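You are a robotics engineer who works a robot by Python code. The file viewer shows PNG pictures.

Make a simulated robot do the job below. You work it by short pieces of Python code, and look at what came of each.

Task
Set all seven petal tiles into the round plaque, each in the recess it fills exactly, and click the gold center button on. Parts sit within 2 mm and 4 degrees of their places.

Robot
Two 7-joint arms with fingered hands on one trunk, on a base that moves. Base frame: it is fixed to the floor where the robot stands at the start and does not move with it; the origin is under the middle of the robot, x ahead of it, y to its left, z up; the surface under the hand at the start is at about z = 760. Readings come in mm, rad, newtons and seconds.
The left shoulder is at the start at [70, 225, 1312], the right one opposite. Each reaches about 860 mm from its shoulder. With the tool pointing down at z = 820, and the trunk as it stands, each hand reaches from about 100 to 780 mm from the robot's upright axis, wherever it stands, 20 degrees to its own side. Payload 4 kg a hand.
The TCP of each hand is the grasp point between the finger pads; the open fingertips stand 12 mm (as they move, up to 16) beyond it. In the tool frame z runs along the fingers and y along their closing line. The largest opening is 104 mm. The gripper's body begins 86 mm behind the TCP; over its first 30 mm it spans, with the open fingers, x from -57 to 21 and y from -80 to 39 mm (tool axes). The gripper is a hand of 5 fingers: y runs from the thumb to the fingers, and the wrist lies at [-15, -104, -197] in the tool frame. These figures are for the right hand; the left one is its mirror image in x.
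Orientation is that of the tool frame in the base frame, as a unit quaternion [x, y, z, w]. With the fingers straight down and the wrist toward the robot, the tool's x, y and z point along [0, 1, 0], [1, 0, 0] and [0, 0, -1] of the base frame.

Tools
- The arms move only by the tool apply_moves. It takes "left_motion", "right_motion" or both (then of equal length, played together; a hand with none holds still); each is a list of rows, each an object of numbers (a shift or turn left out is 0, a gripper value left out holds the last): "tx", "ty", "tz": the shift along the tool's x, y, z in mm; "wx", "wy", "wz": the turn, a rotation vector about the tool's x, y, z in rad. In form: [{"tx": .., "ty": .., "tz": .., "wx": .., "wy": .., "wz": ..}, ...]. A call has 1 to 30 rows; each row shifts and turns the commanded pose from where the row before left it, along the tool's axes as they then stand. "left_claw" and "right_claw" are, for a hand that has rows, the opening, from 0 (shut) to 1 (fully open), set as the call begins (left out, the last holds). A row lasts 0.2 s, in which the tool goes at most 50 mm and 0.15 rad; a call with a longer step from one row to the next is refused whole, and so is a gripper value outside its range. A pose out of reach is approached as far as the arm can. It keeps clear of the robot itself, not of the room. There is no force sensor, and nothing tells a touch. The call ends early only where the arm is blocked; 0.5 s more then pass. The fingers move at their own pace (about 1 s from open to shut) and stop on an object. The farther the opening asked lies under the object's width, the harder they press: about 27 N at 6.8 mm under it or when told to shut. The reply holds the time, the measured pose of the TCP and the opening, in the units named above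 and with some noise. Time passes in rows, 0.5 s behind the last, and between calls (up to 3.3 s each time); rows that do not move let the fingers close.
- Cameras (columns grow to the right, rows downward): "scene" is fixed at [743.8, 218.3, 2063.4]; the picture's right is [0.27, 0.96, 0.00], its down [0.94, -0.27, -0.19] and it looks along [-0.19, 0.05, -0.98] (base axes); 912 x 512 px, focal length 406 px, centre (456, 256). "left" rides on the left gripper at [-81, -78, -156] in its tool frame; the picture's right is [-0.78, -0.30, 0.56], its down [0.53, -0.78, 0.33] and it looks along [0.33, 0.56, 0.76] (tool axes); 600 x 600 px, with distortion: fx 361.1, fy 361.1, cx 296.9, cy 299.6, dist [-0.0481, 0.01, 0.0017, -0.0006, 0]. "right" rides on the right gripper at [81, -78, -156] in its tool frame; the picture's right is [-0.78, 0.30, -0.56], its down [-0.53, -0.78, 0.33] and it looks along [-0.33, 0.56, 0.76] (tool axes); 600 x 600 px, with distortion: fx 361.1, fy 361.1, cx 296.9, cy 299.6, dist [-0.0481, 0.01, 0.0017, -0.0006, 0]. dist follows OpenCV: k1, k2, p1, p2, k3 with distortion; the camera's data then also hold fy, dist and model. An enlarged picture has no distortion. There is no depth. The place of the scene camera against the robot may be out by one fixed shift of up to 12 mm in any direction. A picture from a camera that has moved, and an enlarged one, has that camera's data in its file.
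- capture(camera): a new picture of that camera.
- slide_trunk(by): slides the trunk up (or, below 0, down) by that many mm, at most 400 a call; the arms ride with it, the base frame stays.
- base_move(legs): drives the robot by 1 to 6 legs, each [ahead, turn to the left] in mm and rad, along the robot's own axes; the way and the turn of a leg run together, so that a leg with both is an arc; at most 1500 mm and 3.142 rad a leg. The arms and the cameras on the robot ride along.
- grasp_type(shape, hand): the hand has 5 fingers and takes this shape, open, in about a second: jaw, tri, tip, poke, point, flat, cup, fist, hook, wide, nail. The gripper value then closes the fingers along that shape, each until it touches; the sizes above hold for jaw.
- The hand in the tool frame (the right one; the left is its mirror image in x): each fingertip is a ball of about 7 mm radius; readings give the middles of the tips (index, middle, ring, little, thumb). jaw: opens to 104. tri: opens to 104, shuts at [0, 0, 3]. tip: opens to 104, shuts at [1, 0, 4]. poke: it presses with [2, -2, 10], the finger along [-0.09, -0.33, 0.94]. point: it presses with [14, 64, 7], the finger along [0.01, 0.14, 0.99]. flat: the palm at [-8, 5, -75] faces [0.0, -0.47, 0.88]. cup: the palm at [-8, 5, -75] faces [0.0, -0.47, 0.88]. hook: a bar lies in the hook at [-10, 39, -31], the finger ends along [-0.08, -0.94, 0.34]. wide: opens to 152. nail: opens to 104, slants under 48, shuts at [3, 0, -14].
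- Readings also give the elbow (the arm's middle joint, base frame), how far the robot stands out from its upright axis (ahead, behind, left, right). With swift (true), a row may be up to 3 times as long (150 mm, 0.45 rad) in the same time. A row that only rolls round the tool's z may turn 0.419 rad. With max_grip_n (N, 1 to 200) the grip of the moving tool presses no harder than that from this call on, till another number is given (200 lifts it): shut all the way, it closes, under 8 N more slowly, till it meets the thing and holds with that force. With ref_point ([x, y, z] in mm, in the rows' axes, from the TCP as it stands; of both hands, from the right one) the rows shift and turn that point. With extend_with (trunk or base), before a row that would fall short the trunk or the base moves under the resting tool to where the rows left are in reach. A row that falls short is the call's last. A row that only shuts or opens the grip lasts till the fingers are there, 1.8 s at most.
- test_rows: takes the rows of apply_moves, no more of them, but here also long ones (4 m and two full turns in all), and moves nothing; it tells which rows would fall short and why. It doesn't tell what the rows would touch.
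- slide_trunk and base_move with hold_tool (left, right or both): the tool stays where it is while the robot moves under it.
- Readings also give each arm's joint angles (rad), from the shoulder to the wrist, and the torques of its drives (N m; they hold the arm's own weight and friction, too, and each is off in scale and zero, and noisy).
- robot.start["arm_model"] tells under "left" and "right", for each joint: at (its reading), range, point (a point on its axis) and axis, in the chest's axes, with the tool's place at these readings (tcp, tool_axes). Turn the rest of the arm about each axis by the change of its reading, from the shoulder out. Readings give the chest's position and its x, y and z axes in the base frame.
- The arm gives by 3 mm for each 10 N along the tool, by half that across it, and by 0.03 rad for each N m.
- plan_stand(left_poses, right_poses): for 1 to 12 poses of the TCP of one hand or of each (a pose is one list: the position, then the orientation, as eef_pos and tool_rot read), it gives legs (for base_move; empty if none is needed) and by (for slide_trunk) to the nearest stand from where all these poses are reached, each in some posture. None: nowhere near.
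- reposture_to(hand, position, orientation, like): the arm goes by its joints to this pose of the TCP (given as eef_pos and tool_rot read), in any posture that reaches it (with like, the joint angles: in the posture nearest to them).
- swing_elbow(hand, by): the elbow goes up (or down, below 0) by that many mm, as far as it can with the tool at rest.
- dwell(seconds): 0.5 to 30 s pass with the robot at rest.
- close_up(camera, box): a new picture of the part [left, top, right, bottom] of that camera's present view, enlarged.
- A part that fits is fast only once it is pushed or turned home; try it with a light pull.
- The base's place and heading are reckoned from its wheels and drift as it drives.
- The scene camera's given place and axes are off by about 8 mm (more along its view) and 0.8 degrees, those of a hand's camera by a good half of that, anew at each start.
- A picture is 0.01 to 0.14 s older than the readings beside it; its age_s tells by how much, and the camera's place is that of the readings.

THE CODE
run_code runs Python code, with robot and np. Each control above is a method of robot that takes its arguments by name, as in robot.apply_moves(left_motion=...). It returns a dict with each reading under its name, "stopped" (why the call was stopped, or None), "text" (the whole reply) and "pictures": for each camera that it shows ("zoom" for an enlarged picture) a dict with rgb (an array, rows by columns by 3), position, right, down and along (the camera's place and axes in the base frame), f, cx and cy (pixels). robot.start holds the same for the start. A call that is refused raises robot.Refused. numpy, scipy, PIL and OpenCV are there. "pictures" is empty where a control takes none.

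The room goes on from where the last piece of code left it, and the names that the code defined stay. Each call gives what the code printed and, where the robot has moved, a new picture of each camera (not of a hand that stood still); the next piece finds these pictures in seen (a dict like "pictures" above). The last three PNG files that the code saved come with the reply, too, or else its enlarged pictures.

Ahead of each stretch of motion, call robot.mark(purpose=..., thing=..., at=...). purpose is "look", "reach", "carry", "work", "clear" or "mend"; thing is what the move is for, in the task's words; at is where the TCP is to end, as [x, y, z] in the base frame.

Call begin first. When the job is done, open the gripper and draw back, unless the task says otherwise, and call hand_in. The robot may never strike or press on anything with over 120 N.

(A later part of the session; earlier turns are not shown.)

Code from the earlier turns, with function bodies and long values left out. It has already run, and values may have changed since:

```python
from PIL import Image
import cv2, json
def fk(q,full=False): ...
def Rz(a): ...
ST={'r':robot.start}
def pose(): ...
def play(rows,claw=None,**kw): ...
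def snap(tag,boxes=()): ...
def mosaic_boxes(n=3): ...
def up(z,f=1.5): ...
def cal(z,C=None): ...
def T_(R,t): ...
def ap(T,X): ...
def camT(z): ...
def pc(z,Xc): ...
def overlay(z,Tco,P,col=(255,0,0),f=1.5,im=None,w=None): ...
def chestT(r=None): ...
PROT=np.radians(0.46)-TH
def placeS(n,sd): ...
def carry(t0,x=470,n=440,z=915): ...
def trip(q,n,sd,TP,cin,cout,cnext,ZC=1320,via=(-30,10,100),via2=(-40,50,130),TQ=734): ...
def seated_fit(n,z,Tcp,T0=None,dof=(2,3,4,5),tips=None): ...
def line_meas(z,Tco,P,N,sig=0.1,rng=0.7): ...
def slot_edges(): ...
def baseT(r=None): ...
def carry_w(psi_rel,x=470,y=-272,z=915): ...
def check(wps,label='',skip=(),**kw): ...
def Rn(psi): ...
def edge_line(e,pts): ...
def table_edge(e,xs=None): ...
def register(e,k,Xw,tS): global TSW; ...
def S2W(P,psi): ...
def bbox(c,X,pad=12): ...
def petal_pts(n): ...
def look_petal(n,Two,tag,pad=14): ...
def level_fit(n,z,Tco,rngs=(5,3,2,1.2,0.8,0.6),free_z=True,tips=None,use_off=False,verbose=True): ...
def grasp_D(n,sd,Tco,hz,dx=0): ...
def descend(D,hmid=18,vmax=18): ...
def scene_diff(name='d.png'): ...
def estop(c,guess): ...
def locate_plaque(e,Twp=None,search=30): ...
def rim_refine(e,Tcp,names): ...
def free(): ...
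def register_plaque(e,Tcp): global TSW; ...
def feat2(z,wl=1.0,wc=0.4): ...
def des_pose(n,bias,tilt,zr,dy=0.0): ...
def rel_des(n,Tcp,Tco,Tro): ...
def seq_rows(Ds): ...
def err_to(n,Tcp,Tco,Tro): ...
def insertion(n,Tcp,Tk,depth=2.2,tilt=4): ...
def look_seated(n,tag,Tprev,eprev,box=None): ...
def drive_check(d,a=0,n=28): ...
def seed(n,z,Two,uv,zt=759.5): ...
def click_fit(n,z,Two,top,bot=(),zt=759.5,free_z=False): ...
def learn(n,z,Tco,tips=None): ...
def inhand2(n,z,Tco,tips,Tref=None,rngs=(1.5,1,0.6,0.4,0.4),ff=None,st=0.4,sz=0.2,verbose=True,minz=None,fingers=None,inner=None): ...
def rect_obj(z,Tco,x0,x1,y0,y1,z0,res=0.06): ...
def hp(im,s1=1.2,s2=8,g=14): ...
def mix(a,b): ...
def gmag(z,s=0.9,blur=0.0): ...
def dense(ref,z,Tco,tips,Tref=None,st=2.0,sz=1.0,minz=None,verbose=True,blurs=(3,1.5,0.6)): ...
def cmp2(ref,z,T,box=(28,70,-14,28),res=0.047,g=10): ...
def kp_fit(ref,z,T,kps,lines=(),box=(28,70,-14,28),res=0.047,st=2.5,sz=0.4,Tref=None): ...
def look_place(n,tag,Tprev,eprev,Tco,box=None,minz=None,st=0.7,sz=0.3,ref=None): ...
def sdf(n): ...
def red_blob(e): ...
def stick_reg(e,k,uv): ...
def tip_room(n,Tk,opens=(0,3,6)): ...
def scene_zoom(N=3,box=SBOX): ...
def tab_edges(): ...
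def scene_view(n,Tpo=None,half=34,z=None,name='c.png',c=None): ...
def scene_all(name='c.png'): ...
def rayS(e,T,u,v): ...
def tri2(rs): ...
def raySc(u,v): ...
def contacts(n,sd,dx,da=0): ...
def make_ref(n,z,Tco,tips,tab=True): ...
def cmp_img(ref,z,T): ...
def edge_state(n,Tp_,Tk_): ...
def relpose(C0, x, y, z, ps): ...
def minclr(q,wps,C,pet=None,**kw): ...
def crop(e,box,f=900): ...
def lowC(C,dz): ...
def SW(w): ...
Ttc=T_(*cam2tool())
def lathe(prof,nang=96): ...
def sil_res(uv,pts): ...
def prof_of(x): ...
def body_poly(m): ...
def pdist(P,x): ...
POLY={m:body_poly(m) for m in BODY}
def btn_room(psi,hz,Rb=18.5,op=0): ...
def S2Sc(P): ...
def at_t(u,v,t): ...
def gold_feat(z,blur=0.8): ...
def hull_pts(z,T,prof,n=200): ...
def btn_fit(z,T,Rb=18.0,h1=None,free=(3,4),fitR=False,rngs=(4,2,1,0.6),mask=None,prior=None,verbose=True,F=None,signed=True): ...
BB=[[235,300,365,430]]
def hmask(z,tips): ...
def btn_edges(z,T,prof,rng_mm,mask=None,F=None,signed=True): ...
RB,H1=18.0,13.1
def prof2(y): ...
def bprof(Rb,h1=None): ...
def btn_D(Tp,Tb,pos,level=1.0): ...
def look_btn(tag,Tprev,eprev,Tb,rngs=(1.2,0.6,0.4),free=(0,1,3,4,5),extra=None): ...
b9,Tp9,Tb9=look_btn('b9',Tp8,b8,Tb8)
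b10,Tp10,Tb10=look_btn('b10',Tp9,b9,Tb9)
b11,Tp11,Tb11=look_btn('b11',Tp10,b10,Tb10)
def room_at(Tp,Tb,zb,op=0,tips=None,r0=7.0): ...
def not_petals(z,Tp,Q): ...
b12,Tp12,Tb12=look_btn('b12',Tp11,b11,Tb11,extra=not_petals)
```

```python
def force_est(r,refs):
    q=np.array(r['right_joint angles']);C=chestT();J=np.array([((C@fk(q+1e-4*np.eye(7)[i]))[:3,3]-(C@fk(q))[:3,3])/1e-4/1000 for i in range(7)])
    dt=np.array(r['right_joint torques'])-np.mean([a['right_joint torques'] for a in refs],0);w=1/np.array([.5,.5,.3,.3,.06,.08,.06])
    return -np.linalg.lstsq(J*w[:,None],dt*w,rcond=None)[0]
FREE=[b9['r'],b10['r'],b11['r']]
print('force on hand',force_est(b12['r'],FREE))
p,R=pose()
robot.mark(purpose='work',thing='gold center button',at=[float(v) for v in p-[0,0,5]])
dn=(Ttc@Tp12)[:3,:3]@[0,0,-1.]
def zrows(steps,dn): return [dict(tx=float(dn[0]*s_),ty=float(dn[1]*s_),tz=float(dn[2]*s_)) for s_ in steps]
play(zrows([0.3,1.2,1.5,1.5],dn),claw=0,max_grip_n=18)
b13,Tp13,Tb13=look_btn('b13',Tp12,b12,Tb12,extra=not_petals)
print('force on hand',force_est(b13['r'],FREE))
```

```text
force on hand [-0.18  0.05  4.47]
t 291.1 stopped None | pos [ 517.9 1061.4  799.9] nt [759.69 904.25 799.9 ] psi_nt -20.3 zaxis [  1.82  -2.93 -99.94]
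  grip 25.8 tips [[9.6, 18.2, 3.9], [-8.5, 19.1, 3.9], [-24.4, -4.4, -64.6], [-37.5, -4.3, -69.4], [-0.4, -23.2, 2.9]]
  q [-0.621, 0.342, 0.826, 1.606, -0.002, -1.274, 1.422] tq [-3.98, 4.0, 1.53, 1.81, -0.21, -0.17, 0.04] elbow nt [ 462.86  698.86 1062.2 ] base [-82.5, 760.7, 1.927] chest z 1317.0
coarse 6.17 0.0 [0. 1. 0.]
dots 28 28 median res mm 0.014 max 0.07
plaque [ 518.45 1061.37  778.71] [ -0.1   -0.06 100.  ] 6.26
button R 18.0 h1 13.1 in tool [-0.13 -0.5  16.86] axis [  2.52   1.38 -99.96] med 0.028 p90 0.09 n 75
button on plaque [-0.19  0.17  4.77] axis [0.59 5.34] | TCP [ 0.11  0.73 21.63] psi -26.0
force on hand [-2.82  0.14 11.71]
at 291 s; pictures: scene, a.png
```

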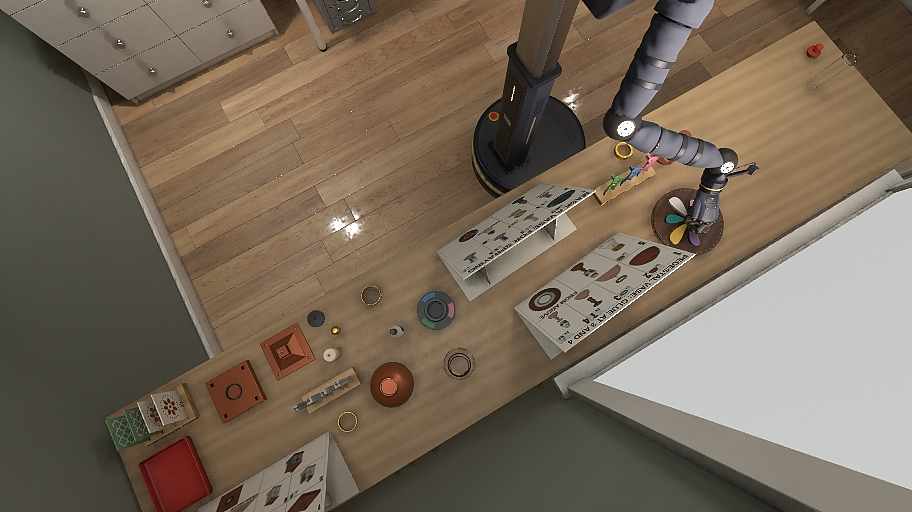

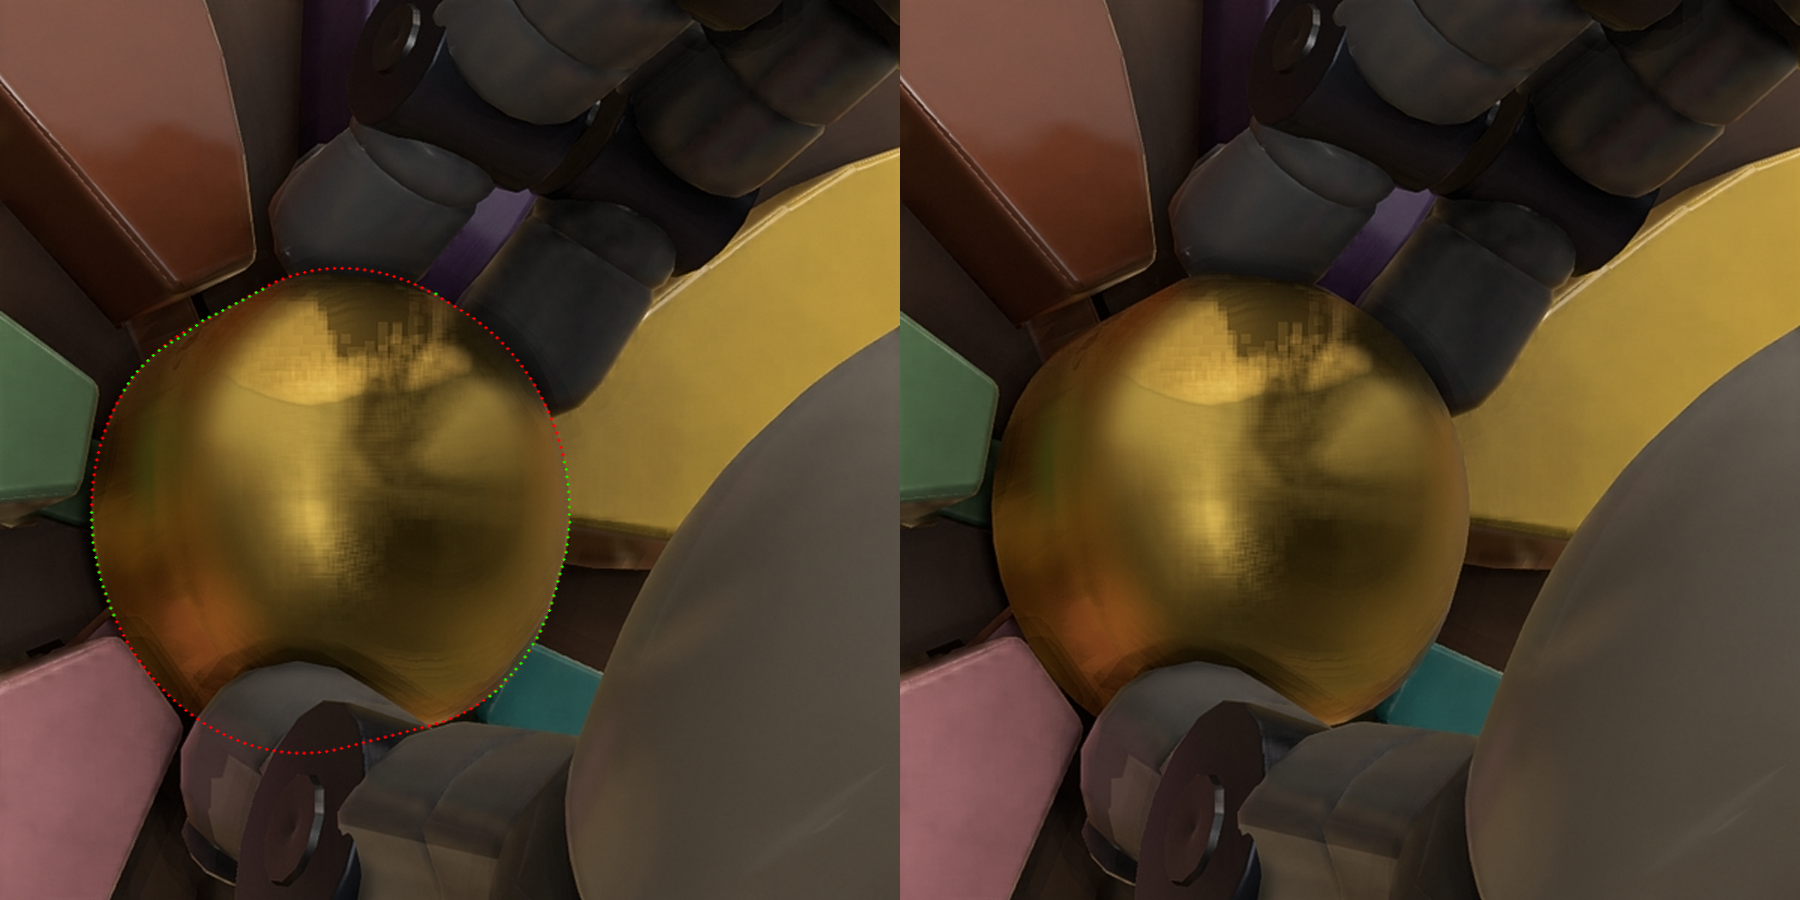

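```python
Rtp=(Ttc@Tp13)[:3,:3]
def prow(d): v=Rtp@np.array(d,float);return dict(tx=float(v[0]),ty=float(v[1]),tz=float(v[2]))
play([prow([-0.15,-1.0,0]),prow([0,-0.15,-1.5]),prow([0,-0.15,-1.5])])
b14,Tp14,Tb14=look_btn('b14',Tp13,b13,Tb13,extra=not_petals)
print('force on hand',force_est(b14['r'],FREE))
```

```text
t 292.0 stopped None | pos [ 517.8 1061.4  799.7] nt [759.59 904.27 799.7 ] psi_nt -20.3 zaxis [  1.71  -2.5  -99.95]
  grip 25.8 tips [[9.6, 18.2, 3.9], [-8.5, 19.1, 3.9], [-24.4, -4.4, -64.6], [-37.5, -4.3, -69.4], [-1.2, -23.4, 3.1]]
  q [-0.62, 0.342, 0.827, 1.602, 0.0, -1.269, 1.421] tq [-4.57, 1.96, 0.17, 0.42, 0.2, -0.49, -0.04] elbow nt [ 463.2  703.1 1062.6] base [-82.5, 760.7, 1.927] chest z 1317.8
coarse 6.16 0.0 [-1.  0. -0.]
dots 29 29 median res mm 0.012 max 0.08
plaque [ 517.91 1060.32  777.28] [  0.02   0.   100.  ] 6.21
button R 18.0 h1 13.1 in tool [-0.21 -0.4  16.84] axis [  2.85   1.61 -99.95] med 0.026 p90 0.07 n 78
button on plaque [-0.24  0.15  4.6 ] axis [0.98 5.38] | TCP [-0.01  0.77 21.44] psi -26.0
force on hand [-2.54  1.09 16.14]
at 292 s; pictures: scene, a.png
```

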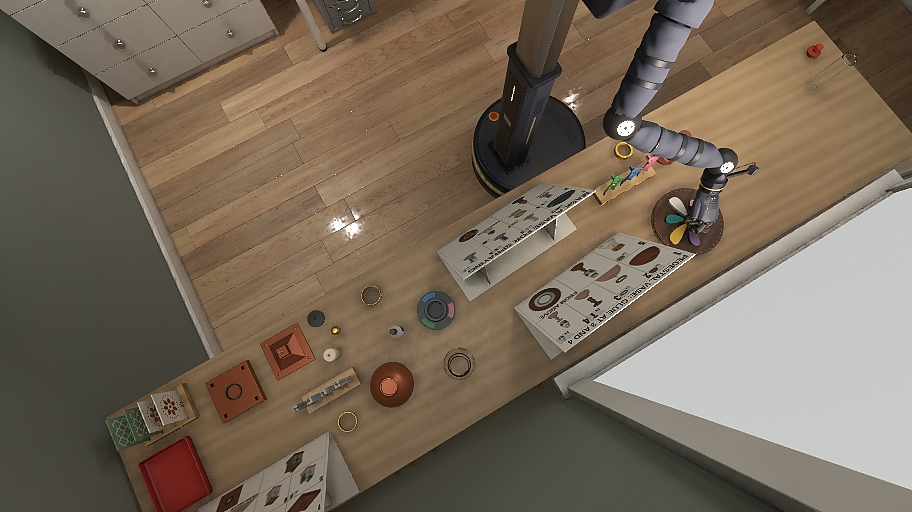

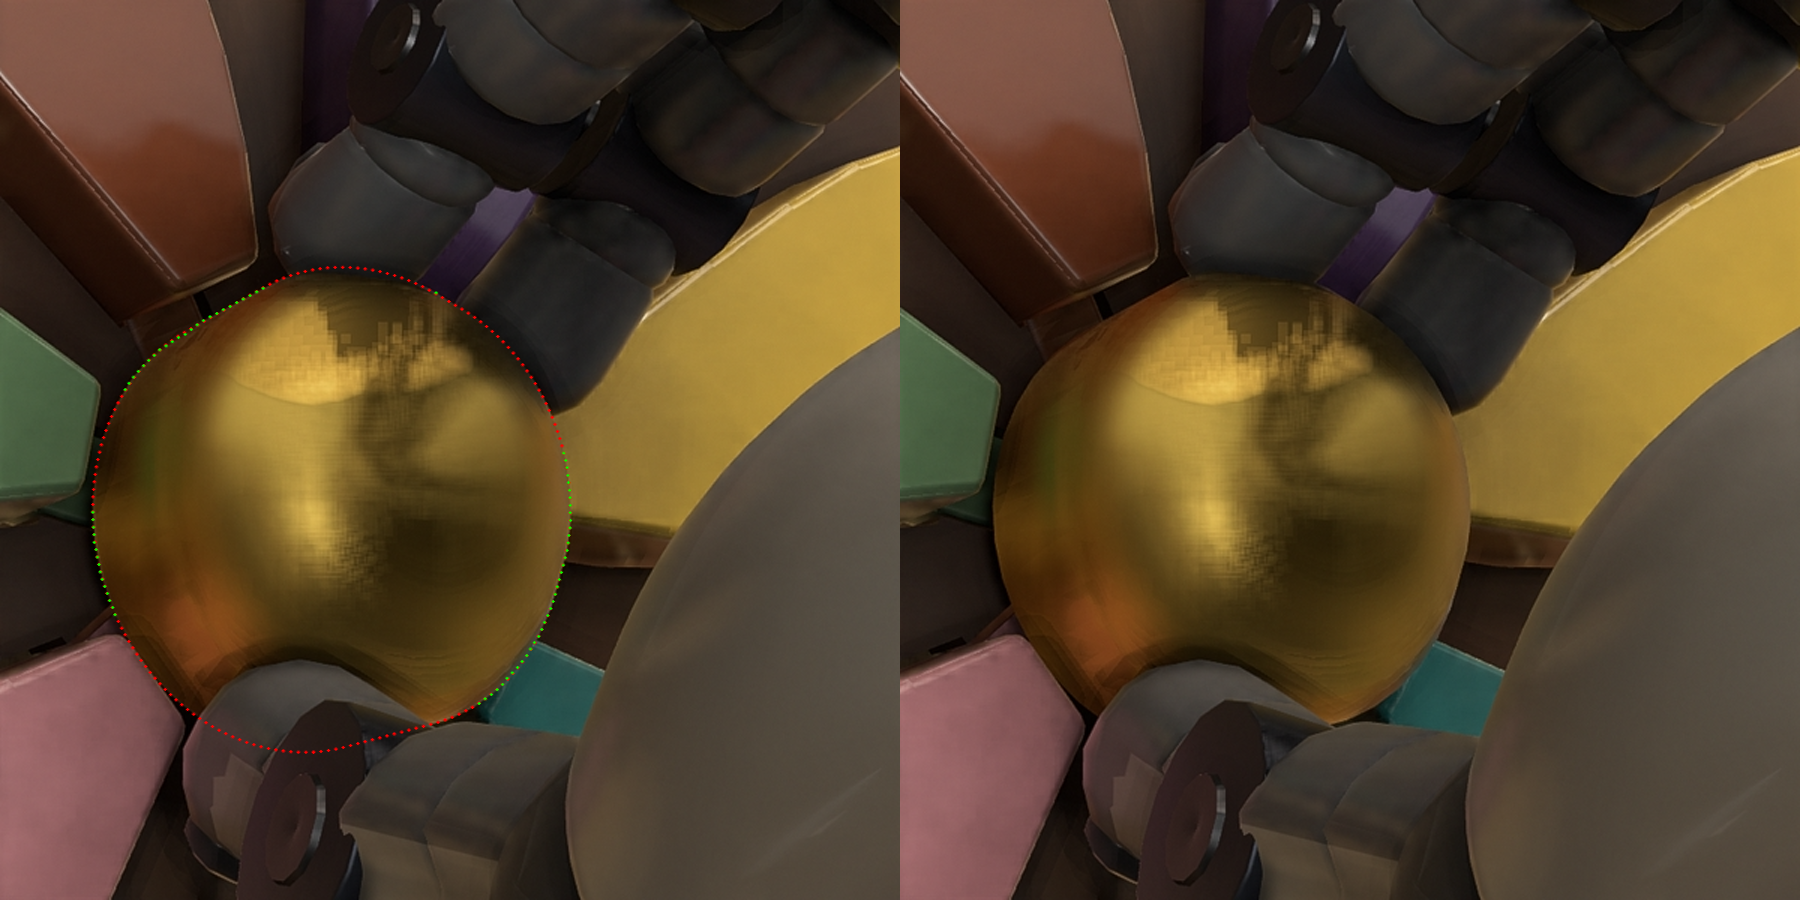

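```python
zs=scene_view('teal',None,half=40,c=[0,0,10])
zz=robot.close_up(camera='right',box=[238,345,298,405])['pictures']['zoom']
im=np.uint8(np.clip((up(zz)/255.)**0.6*300,0,255))
im2=overlay(zz,Tb14,lathe([(18,0)],120),(255,0,0),im=im.copy());im2=overlay(zz,Tp14,lathe([(18,0)],120),(0,255,0),im=im2)
Image.fromarray(np.hstack([im2,im])).save('a.png')
print(room_at(Tp14,Tb14,4.6))
```

```text
[2.0, 2.4, 2.7]
at 292 s; pictures: c.png, a.png
```

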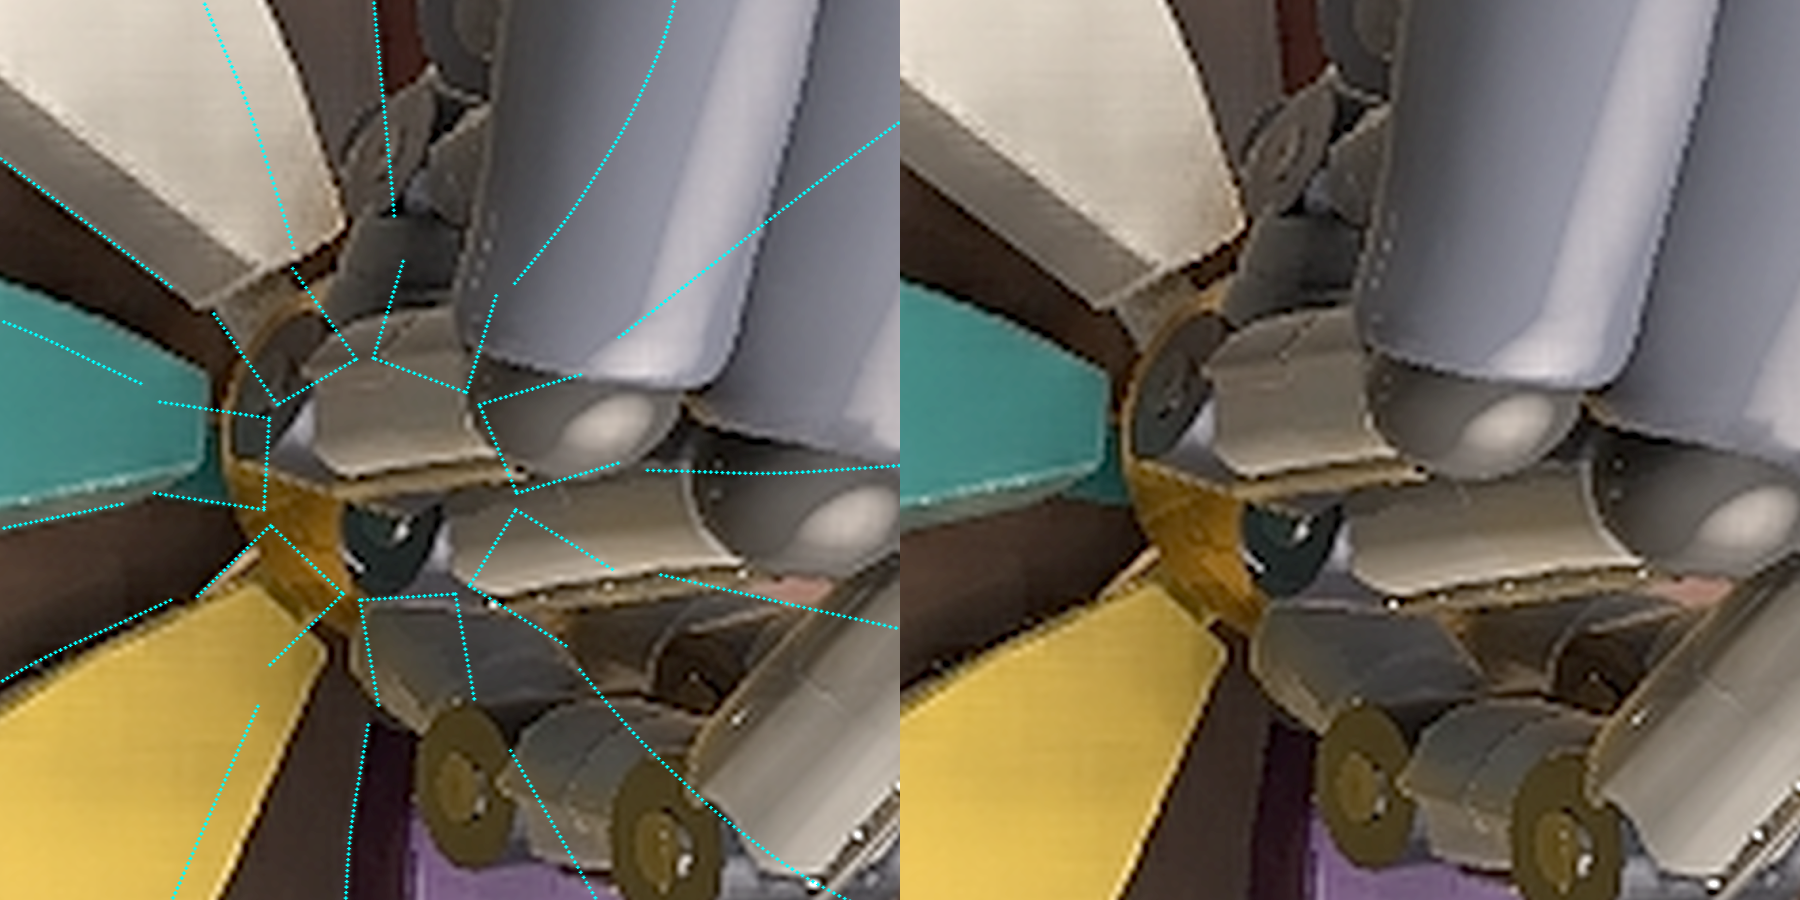

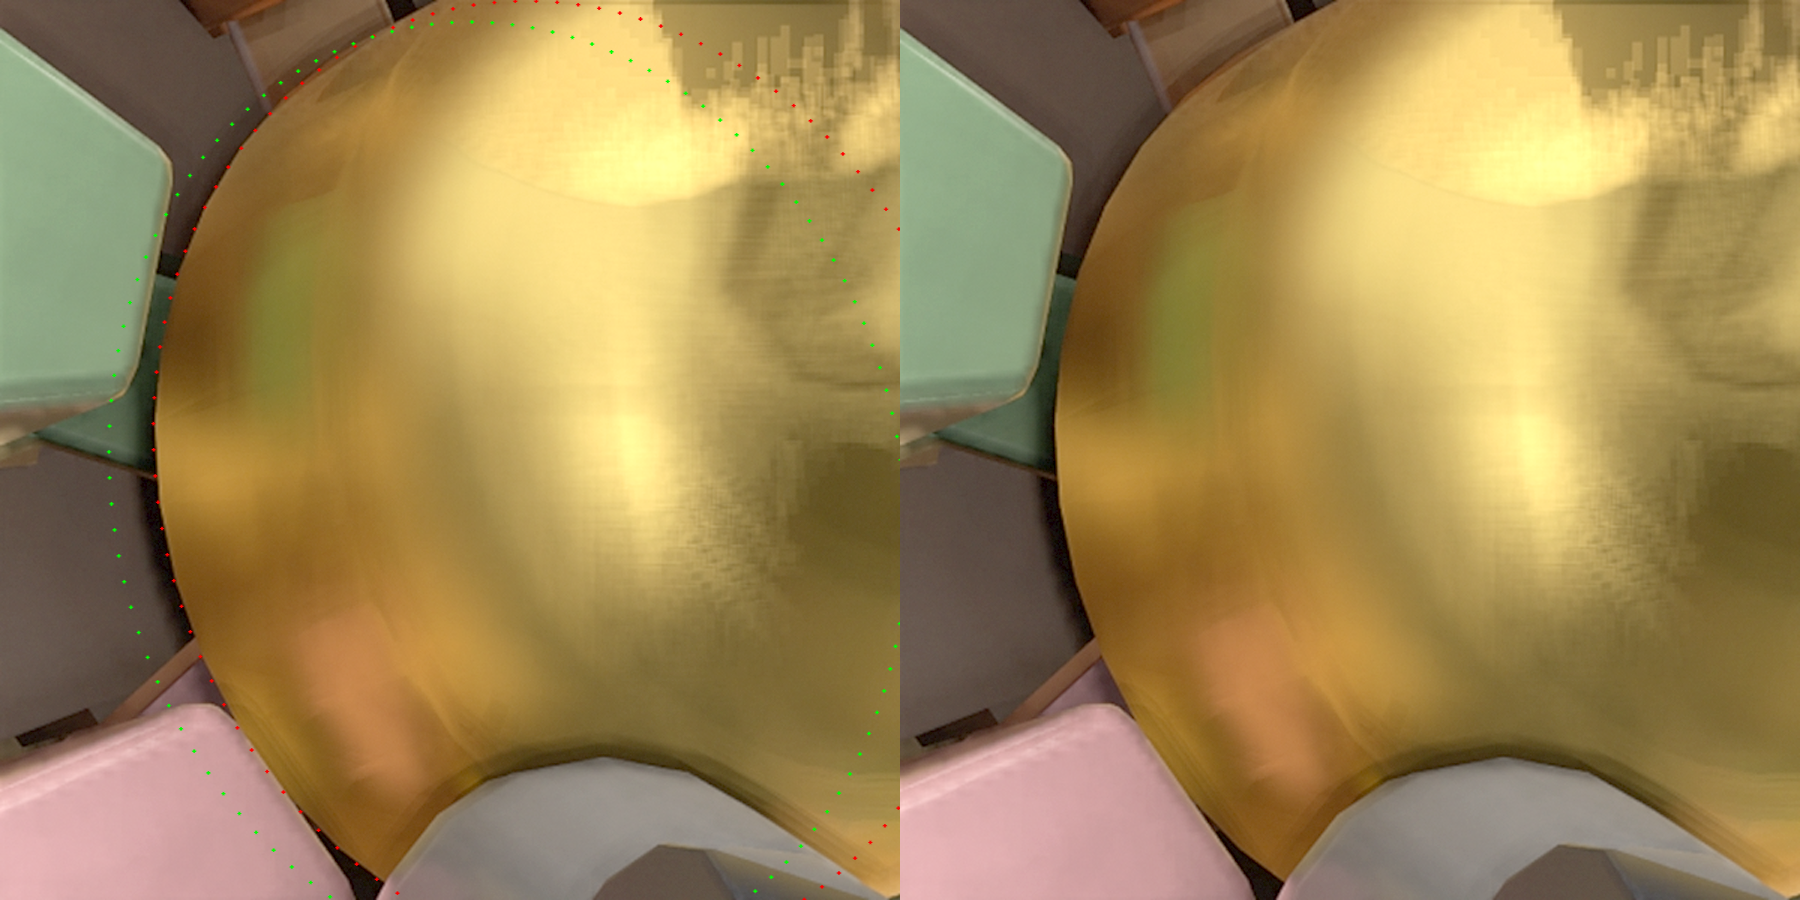

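```python
Rtp=(Ttc@Tp14)[:3,:3]
play([prow([-0.2,-0.9,0]),prow([-0.2,-0.9,0])])
b15,Tp15,Tb15=look_btn('b15',Tp14,b14,Tb14,extra=not_petals)
print('force on hand',force_est(b15['r'],FREE))
```

```text
t 292.6 stopped None | pos [ 518.  1061.2  798.7] nt [759.74 904.03 798.7 ] psi_nt -20.3 zaxis [  1.42  -2.49 -99.96]
  grip 25.8 tips [[9.6, 18.2, 3.9], [-8.5, 19.1, 3.9], [-24.4, -4.4, -64.6], [-37.5, -4.3, -69.4], [-0.2, -23.3, 3.2]]
  q [-0.623, 0.34, 0.831, 1.604, 0.005, -1.267, 1.417] tq [-6.65, 2.65, 1.2, -0.65, 0.02, -0.71, -0.21] elbow nt [ 461.72  698.83 1060.9 ] base [-82.5, 760.7, 1.927] chest z 1317.8
coarse 6.37 0.0 [1. 1. 0.]
dots 28 28 median res mm 0.014 max 0.07
plaque [ 517.54 1061.36  778.41] [  0.    -0.13 100.  ] 6.23
button R 18.0 h1 13.1 in tool [ 0.31 -0.53 16.8 ] axis [  1.27   2.73 -99.95] med 0.024 p90 0.07 n 79
button on plaque [-0.36 -0.11  4.62] axis [1.92 3.36] | TCP [-0.08 -0.08 21.44] psi -26.0
force on hand [-3.94  2.52 16.87]
at 293 s; pictures: scene, a.png
```

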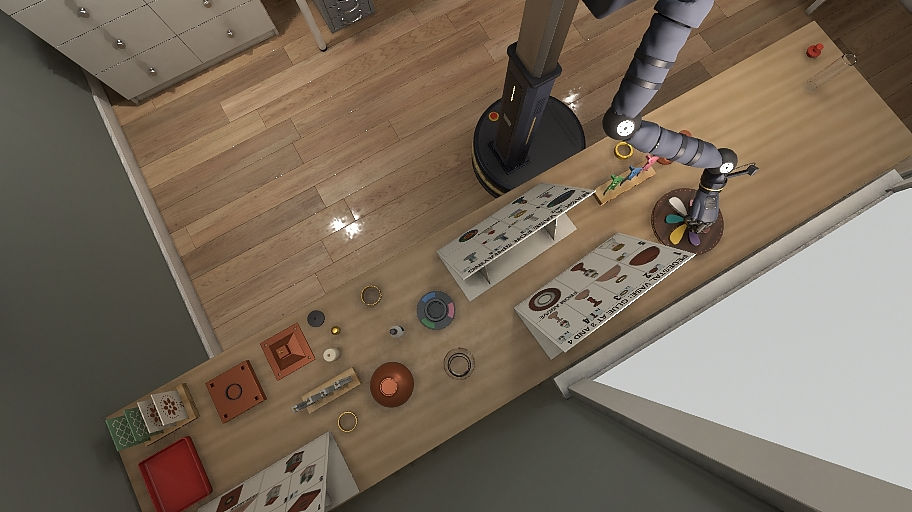

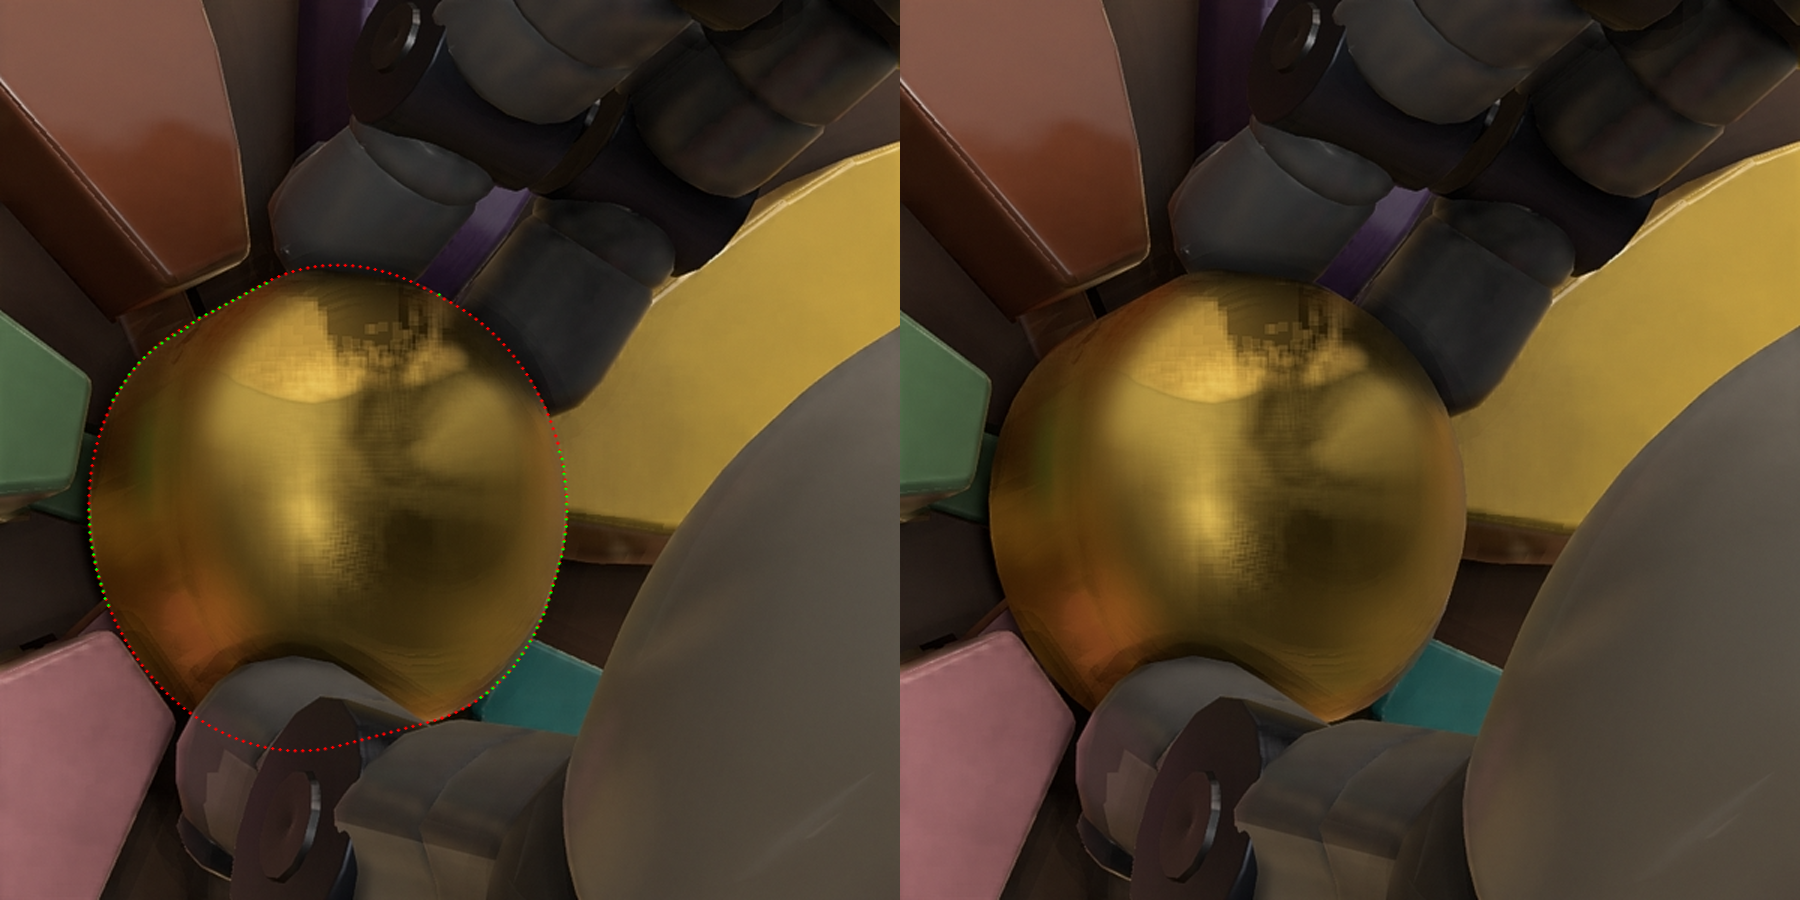

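```python
Rtp=(Ttc@Tp15)[:3,:3]
play([prow([-0.7,-0.25,-1.5]),prow([-0.5,-0.25,-1.5]),prow([-0.2,-0.25,-1.5])],claw=0,max_grip_n=25)
b16,Tp16,Tb16=look_btn('b16',Tp15,b15,Tb15,extra=not_petals,rngs=(2,1.2,0.6,0.4))
print('force on hand',force_est(b16['r'],FREE))
```

```text
t 293.4 stopped None | pos [ 516.2 1061.2  798.6] nt [757.99 904.47 798.6 ] psi_nt -20.0 zaxis [  1.59  -2.07 -99.97]
  grip 24.1 tips [[10.9, 20.3, 4.9], [-8.5, 19.1, 3.9], [-24.4, -4.4, -64.6], [-37.5, -4.3, -69.4], [0.5, -21.9, 2.6]]
  q [-0.621, 0.337, 0.829, 1.604, 0.0, -1.26, 1.419] tq [-7.01, -2.52, -1.3, -2.45, 0.87, -1.2, -0.23] elbow nt [ 458.74  700.51 1062.1 ] base [-82.5, 760.7, 1.927] chest z 1318.2
coarse 6.44 0.0 [1. 0. 0.]
dots 28 28 median res mm 0.012 max 0.1
plaque [ 518.44 1061.08  777.91] [ -0.08  -0.06 100.  ] 6.29
button R 18.0 h1 13.1 in tool [ 0.62  0.65 16.89] axis [  2.39   2.22 -99.95] med 0.026 p90 0.06 n 75
button on plaque [-0.41 -0.16  4.2 ] axis [1.42 4.23] | TCP [-1.4  -0.22 21.08] psi -25.9
force on hand [-2.52  3.66 24.26]
at 294 s; pictures: scene, a.png
```

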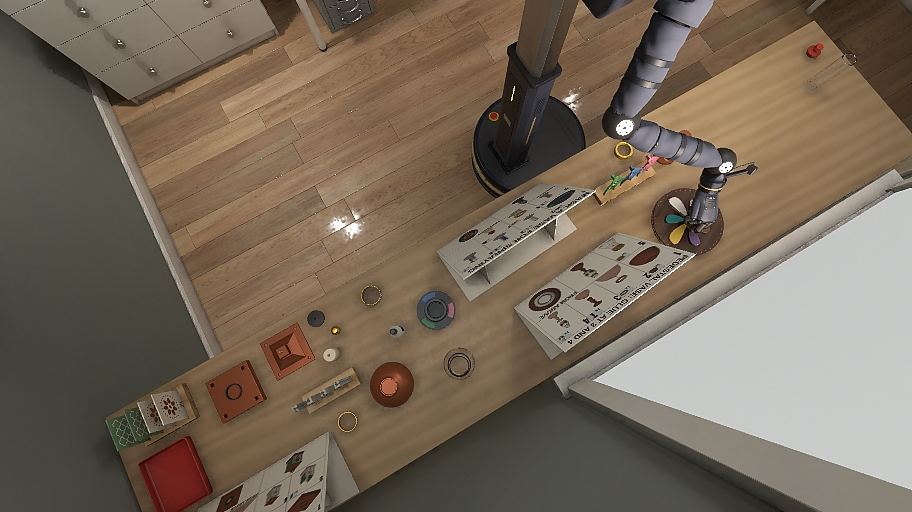

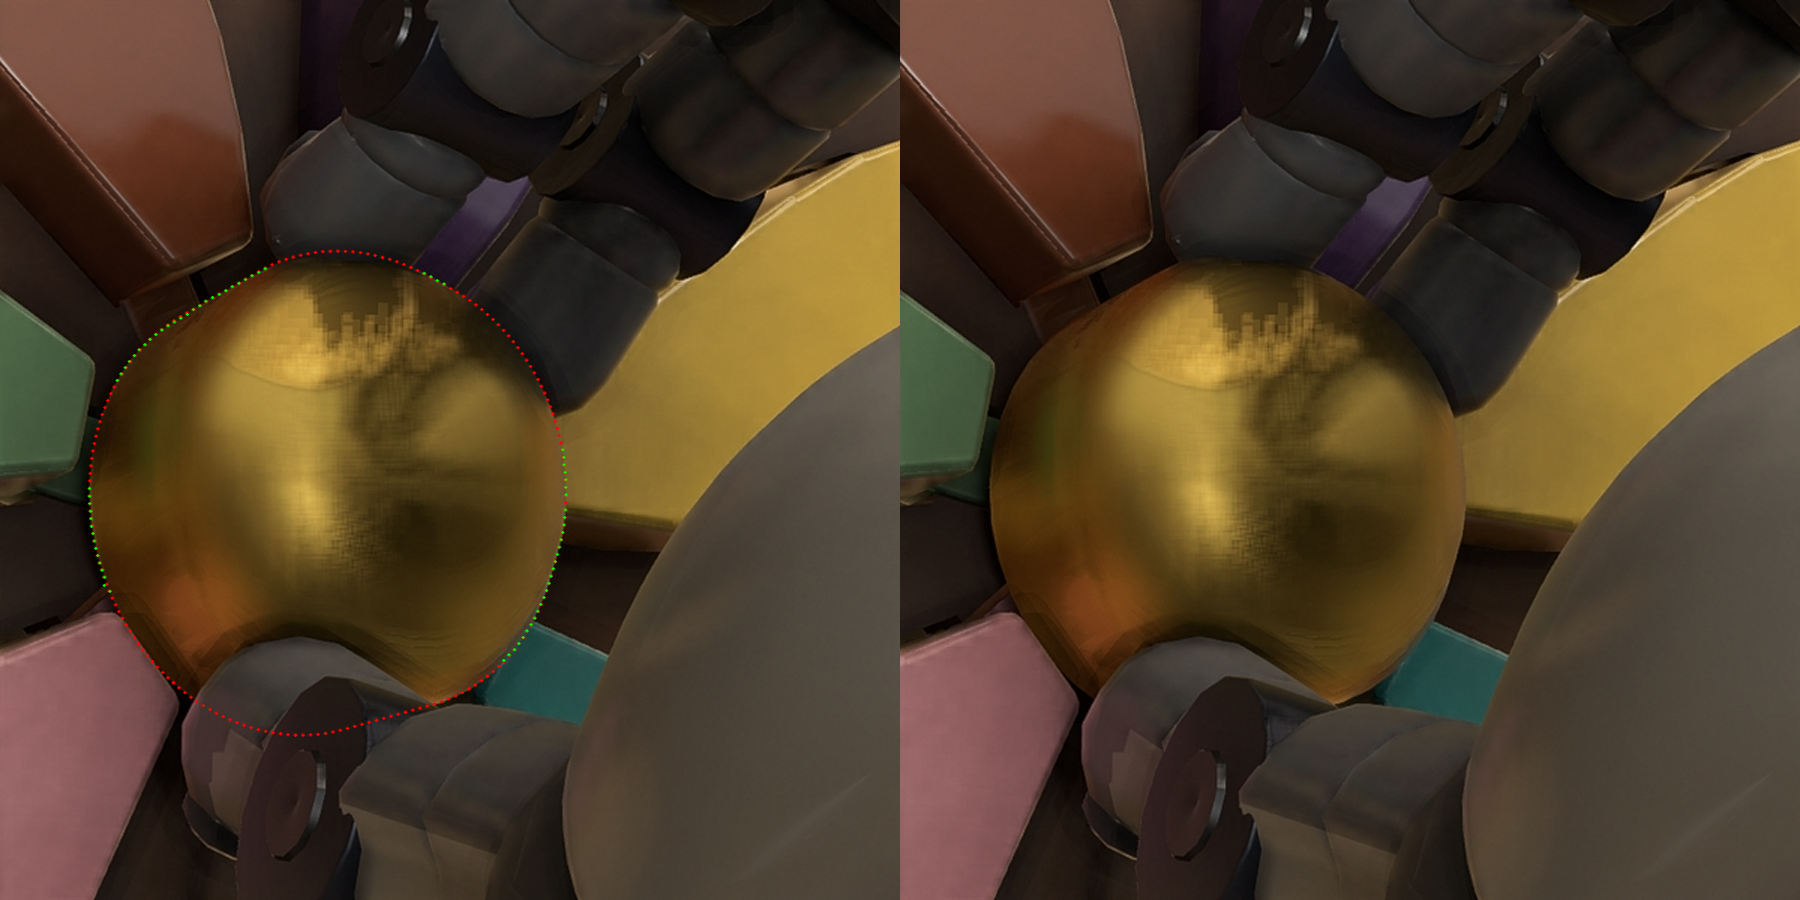

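```python
Rtp=(Ttc@Tp16)[:3,:3]
play([prow([0.9,1.2,4.3]),prow([0.7,1.3,4.3]),prow([0.35,1.2,4.2])],claw=0,max_grip_n=6)
b17,Tp17,Tb17=look_btn('b17',Tp16,b16,Tb16,extra=not_petals,rngs=(2,1.2,0.6,0.4))
print('force on hand',force_est(b17['r'],FREE))
```

```text
t 294.5 stopped None | pos [ 519.3 1060.2  799.8] nt [760.76 902.74 799.8 ] psi_nt -20.2 zaxis [  1.81  -3.21 -99.93]
  grip 25.4 tips [[10.7, 19.7, 4.3], [-8.5, 19.1, 3.9], [-24.3, -3.3, -66.4], [-36.8, -5.9, -71.3], [0.0, -24.1, 3.3]]
  q [-0.623, 0.339, 0.831, 1.613, -0.003, -1.278, 1.415] tq [-3.74, 7.08, 3.41, 3.82, -0.69, -0.06, 0.07] elbow nt [ 461.34  698.11 1058.2 ] base [-82.5, 760.7, 1.927] chest z 1318.4
coarse 6.04 0.0 [0. 2. 0.]
dots 28 28 median res mm 0.016 max 0.05
plaque [ 519.21 1062.15  778.07] [ -0.03  -0.03 100.  ] 6.32
button R 18.0 h1 13.1 in tool [ 0.26 -0.81 17.29] axis [  0.99   2.15 -99.97] med 0.018 p90 0.06 n 101
button on plaque [ 0.54 -0.64  4.77] axis [1.06 3.93] | TCP [ 1.06 -0.47 22.07] psi -26.0
force on hand [-1.38  0.1   3.78]
at 295 s; pictures: scene, a.png
```

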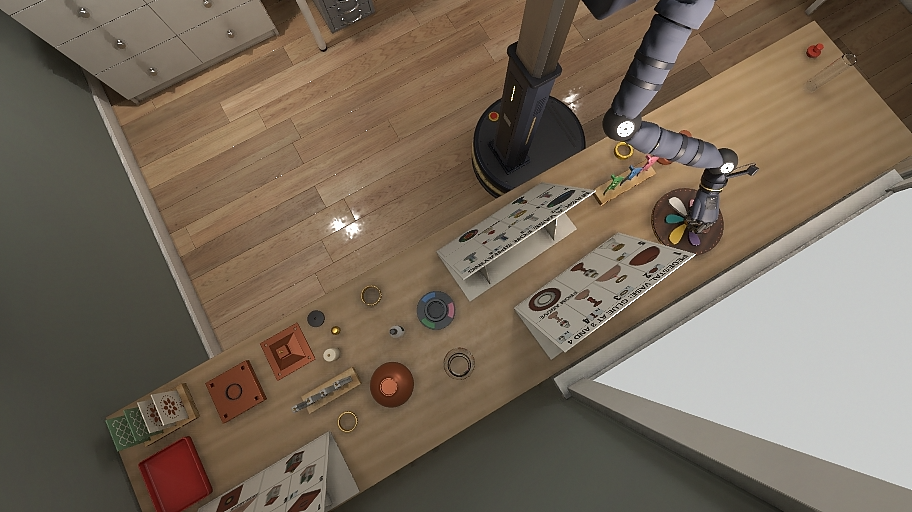

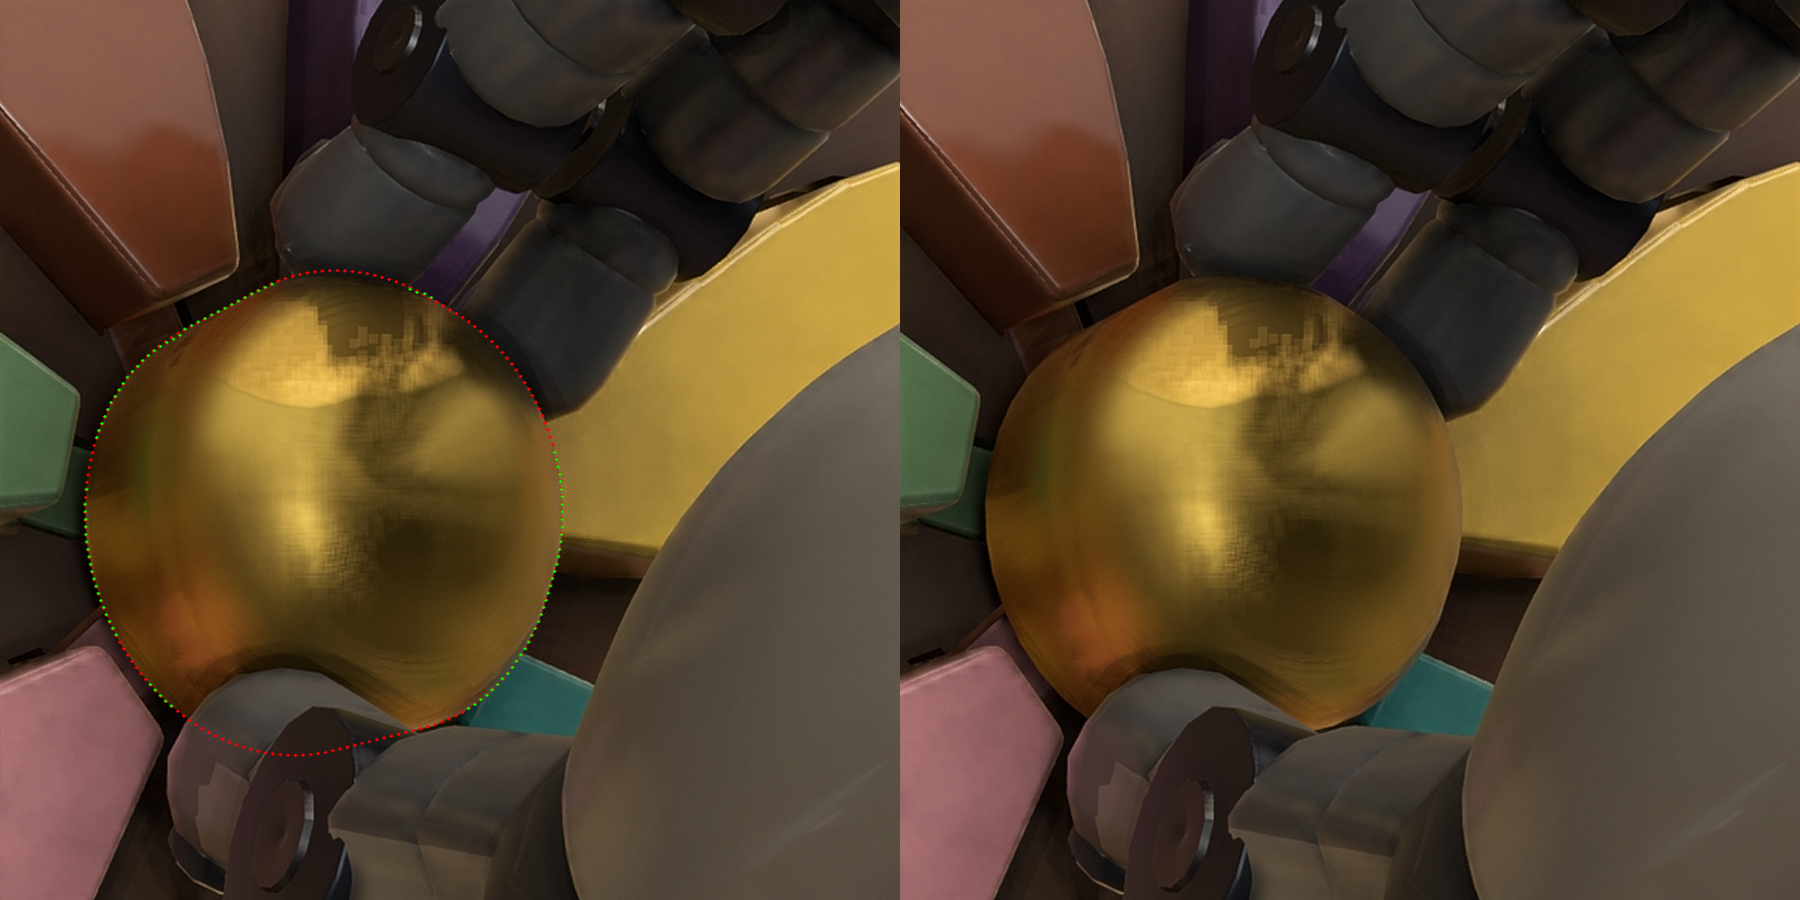

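```python
Rtp=(Ttc@Tp17)[:3,:3]
play([prow([-0.5,0.4,2.0]),prow([-0.3,0.2,1.5])],claw=40/104)
b18=snap('b18',mosaic_boxes(3)+BB);z=b18['z'][9];tips=ST['r']['right_fingertips']
Tp18=locate_plaque(b18,camT(cal(b17['full']))@Tp17,search=6)
m0=hmask(z,tips)
for z0 in (0.5,4.5):
    Tb18,_,_,im=btn_fit(z,Tp18@T_(np.eye(3),[0,0,z0]),RB,H1,free=(0,1,3,4,5),rngs=(2.5,1.2,0.6,0.4),mask=lambda Q:m0(Q)&not_petals(z,Tp18,Q))
    E=np.linalg.inv(Tp18)@Tb18;print('button on plaque',E[:3,3],'axis',E[:2,2]*100,'TCP',(np.linalg.inv(Tp18)@np.linalg.inv(Ttc))[:3,3])
    if z0==0.5: im0=im
Image.fromarray(np.hstack([im0,im])).save('a.png')
print('force on hand',force_est(b18['r'],FREE))
```

```text
t 295.4 stopped None | pos [ 518.4 1059.6  803.4] nt [759.74 902.38 803.4 ] psi_nt -20.2 zaxis [  2.23  -3.38 -99.92]
  grip 36.6 tips [[9.5, 27.4, 4.8], [-9.2, 26.1, 4.1], [-24.2, -6.3, -65.5], [-37.3, -5.6, -69.7], [-0.2, -29.2, 3.5]]
  q [-0.627, 0.333, 0.833, 1.627, -0.007, -1.285, 1.415] tq [-4.13, 8.5, 3.88, 4.26, -0.78, 0.02, 0.14] elbow nt [ 457.84  696.51 1060.6 ] base [-82.5, 760.7, 1.927] chest z 1318.6
coarse 6.27 0.0 [0. 1. 0.]
dots 27 27 median res mm 0.017 max 0.1
plaque [ 518.46 1061.98  778.23] [  0.08  -0.1  100.  ] 6.21
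button R 18.0 h1 13.1 in tool [ 1.77 -0.04 23.94] axis [ -2.26   1.7  -99.96] med 0.023 p90 0.05 n 138
button on plaque [ 0.28 -0.48  0.86] axis [-0.47  0.99] TCP [-0.46 -1.36 24.83]
button R 18.0 h1 13.1 in tool [ 1.77 -0.05 23.93] axis [ -2.3    1.79 -99.96] med 0.019 p90 0.05 n 139
button on plaque [ 0.27 -0.47  0.86] axis [-0.39  0.93] TCP [-0.46 -1.36 24.83]
force on hand [-1.27 -0.2   2.1 ]
at 295 s; pictures: scene, right, a.png
```

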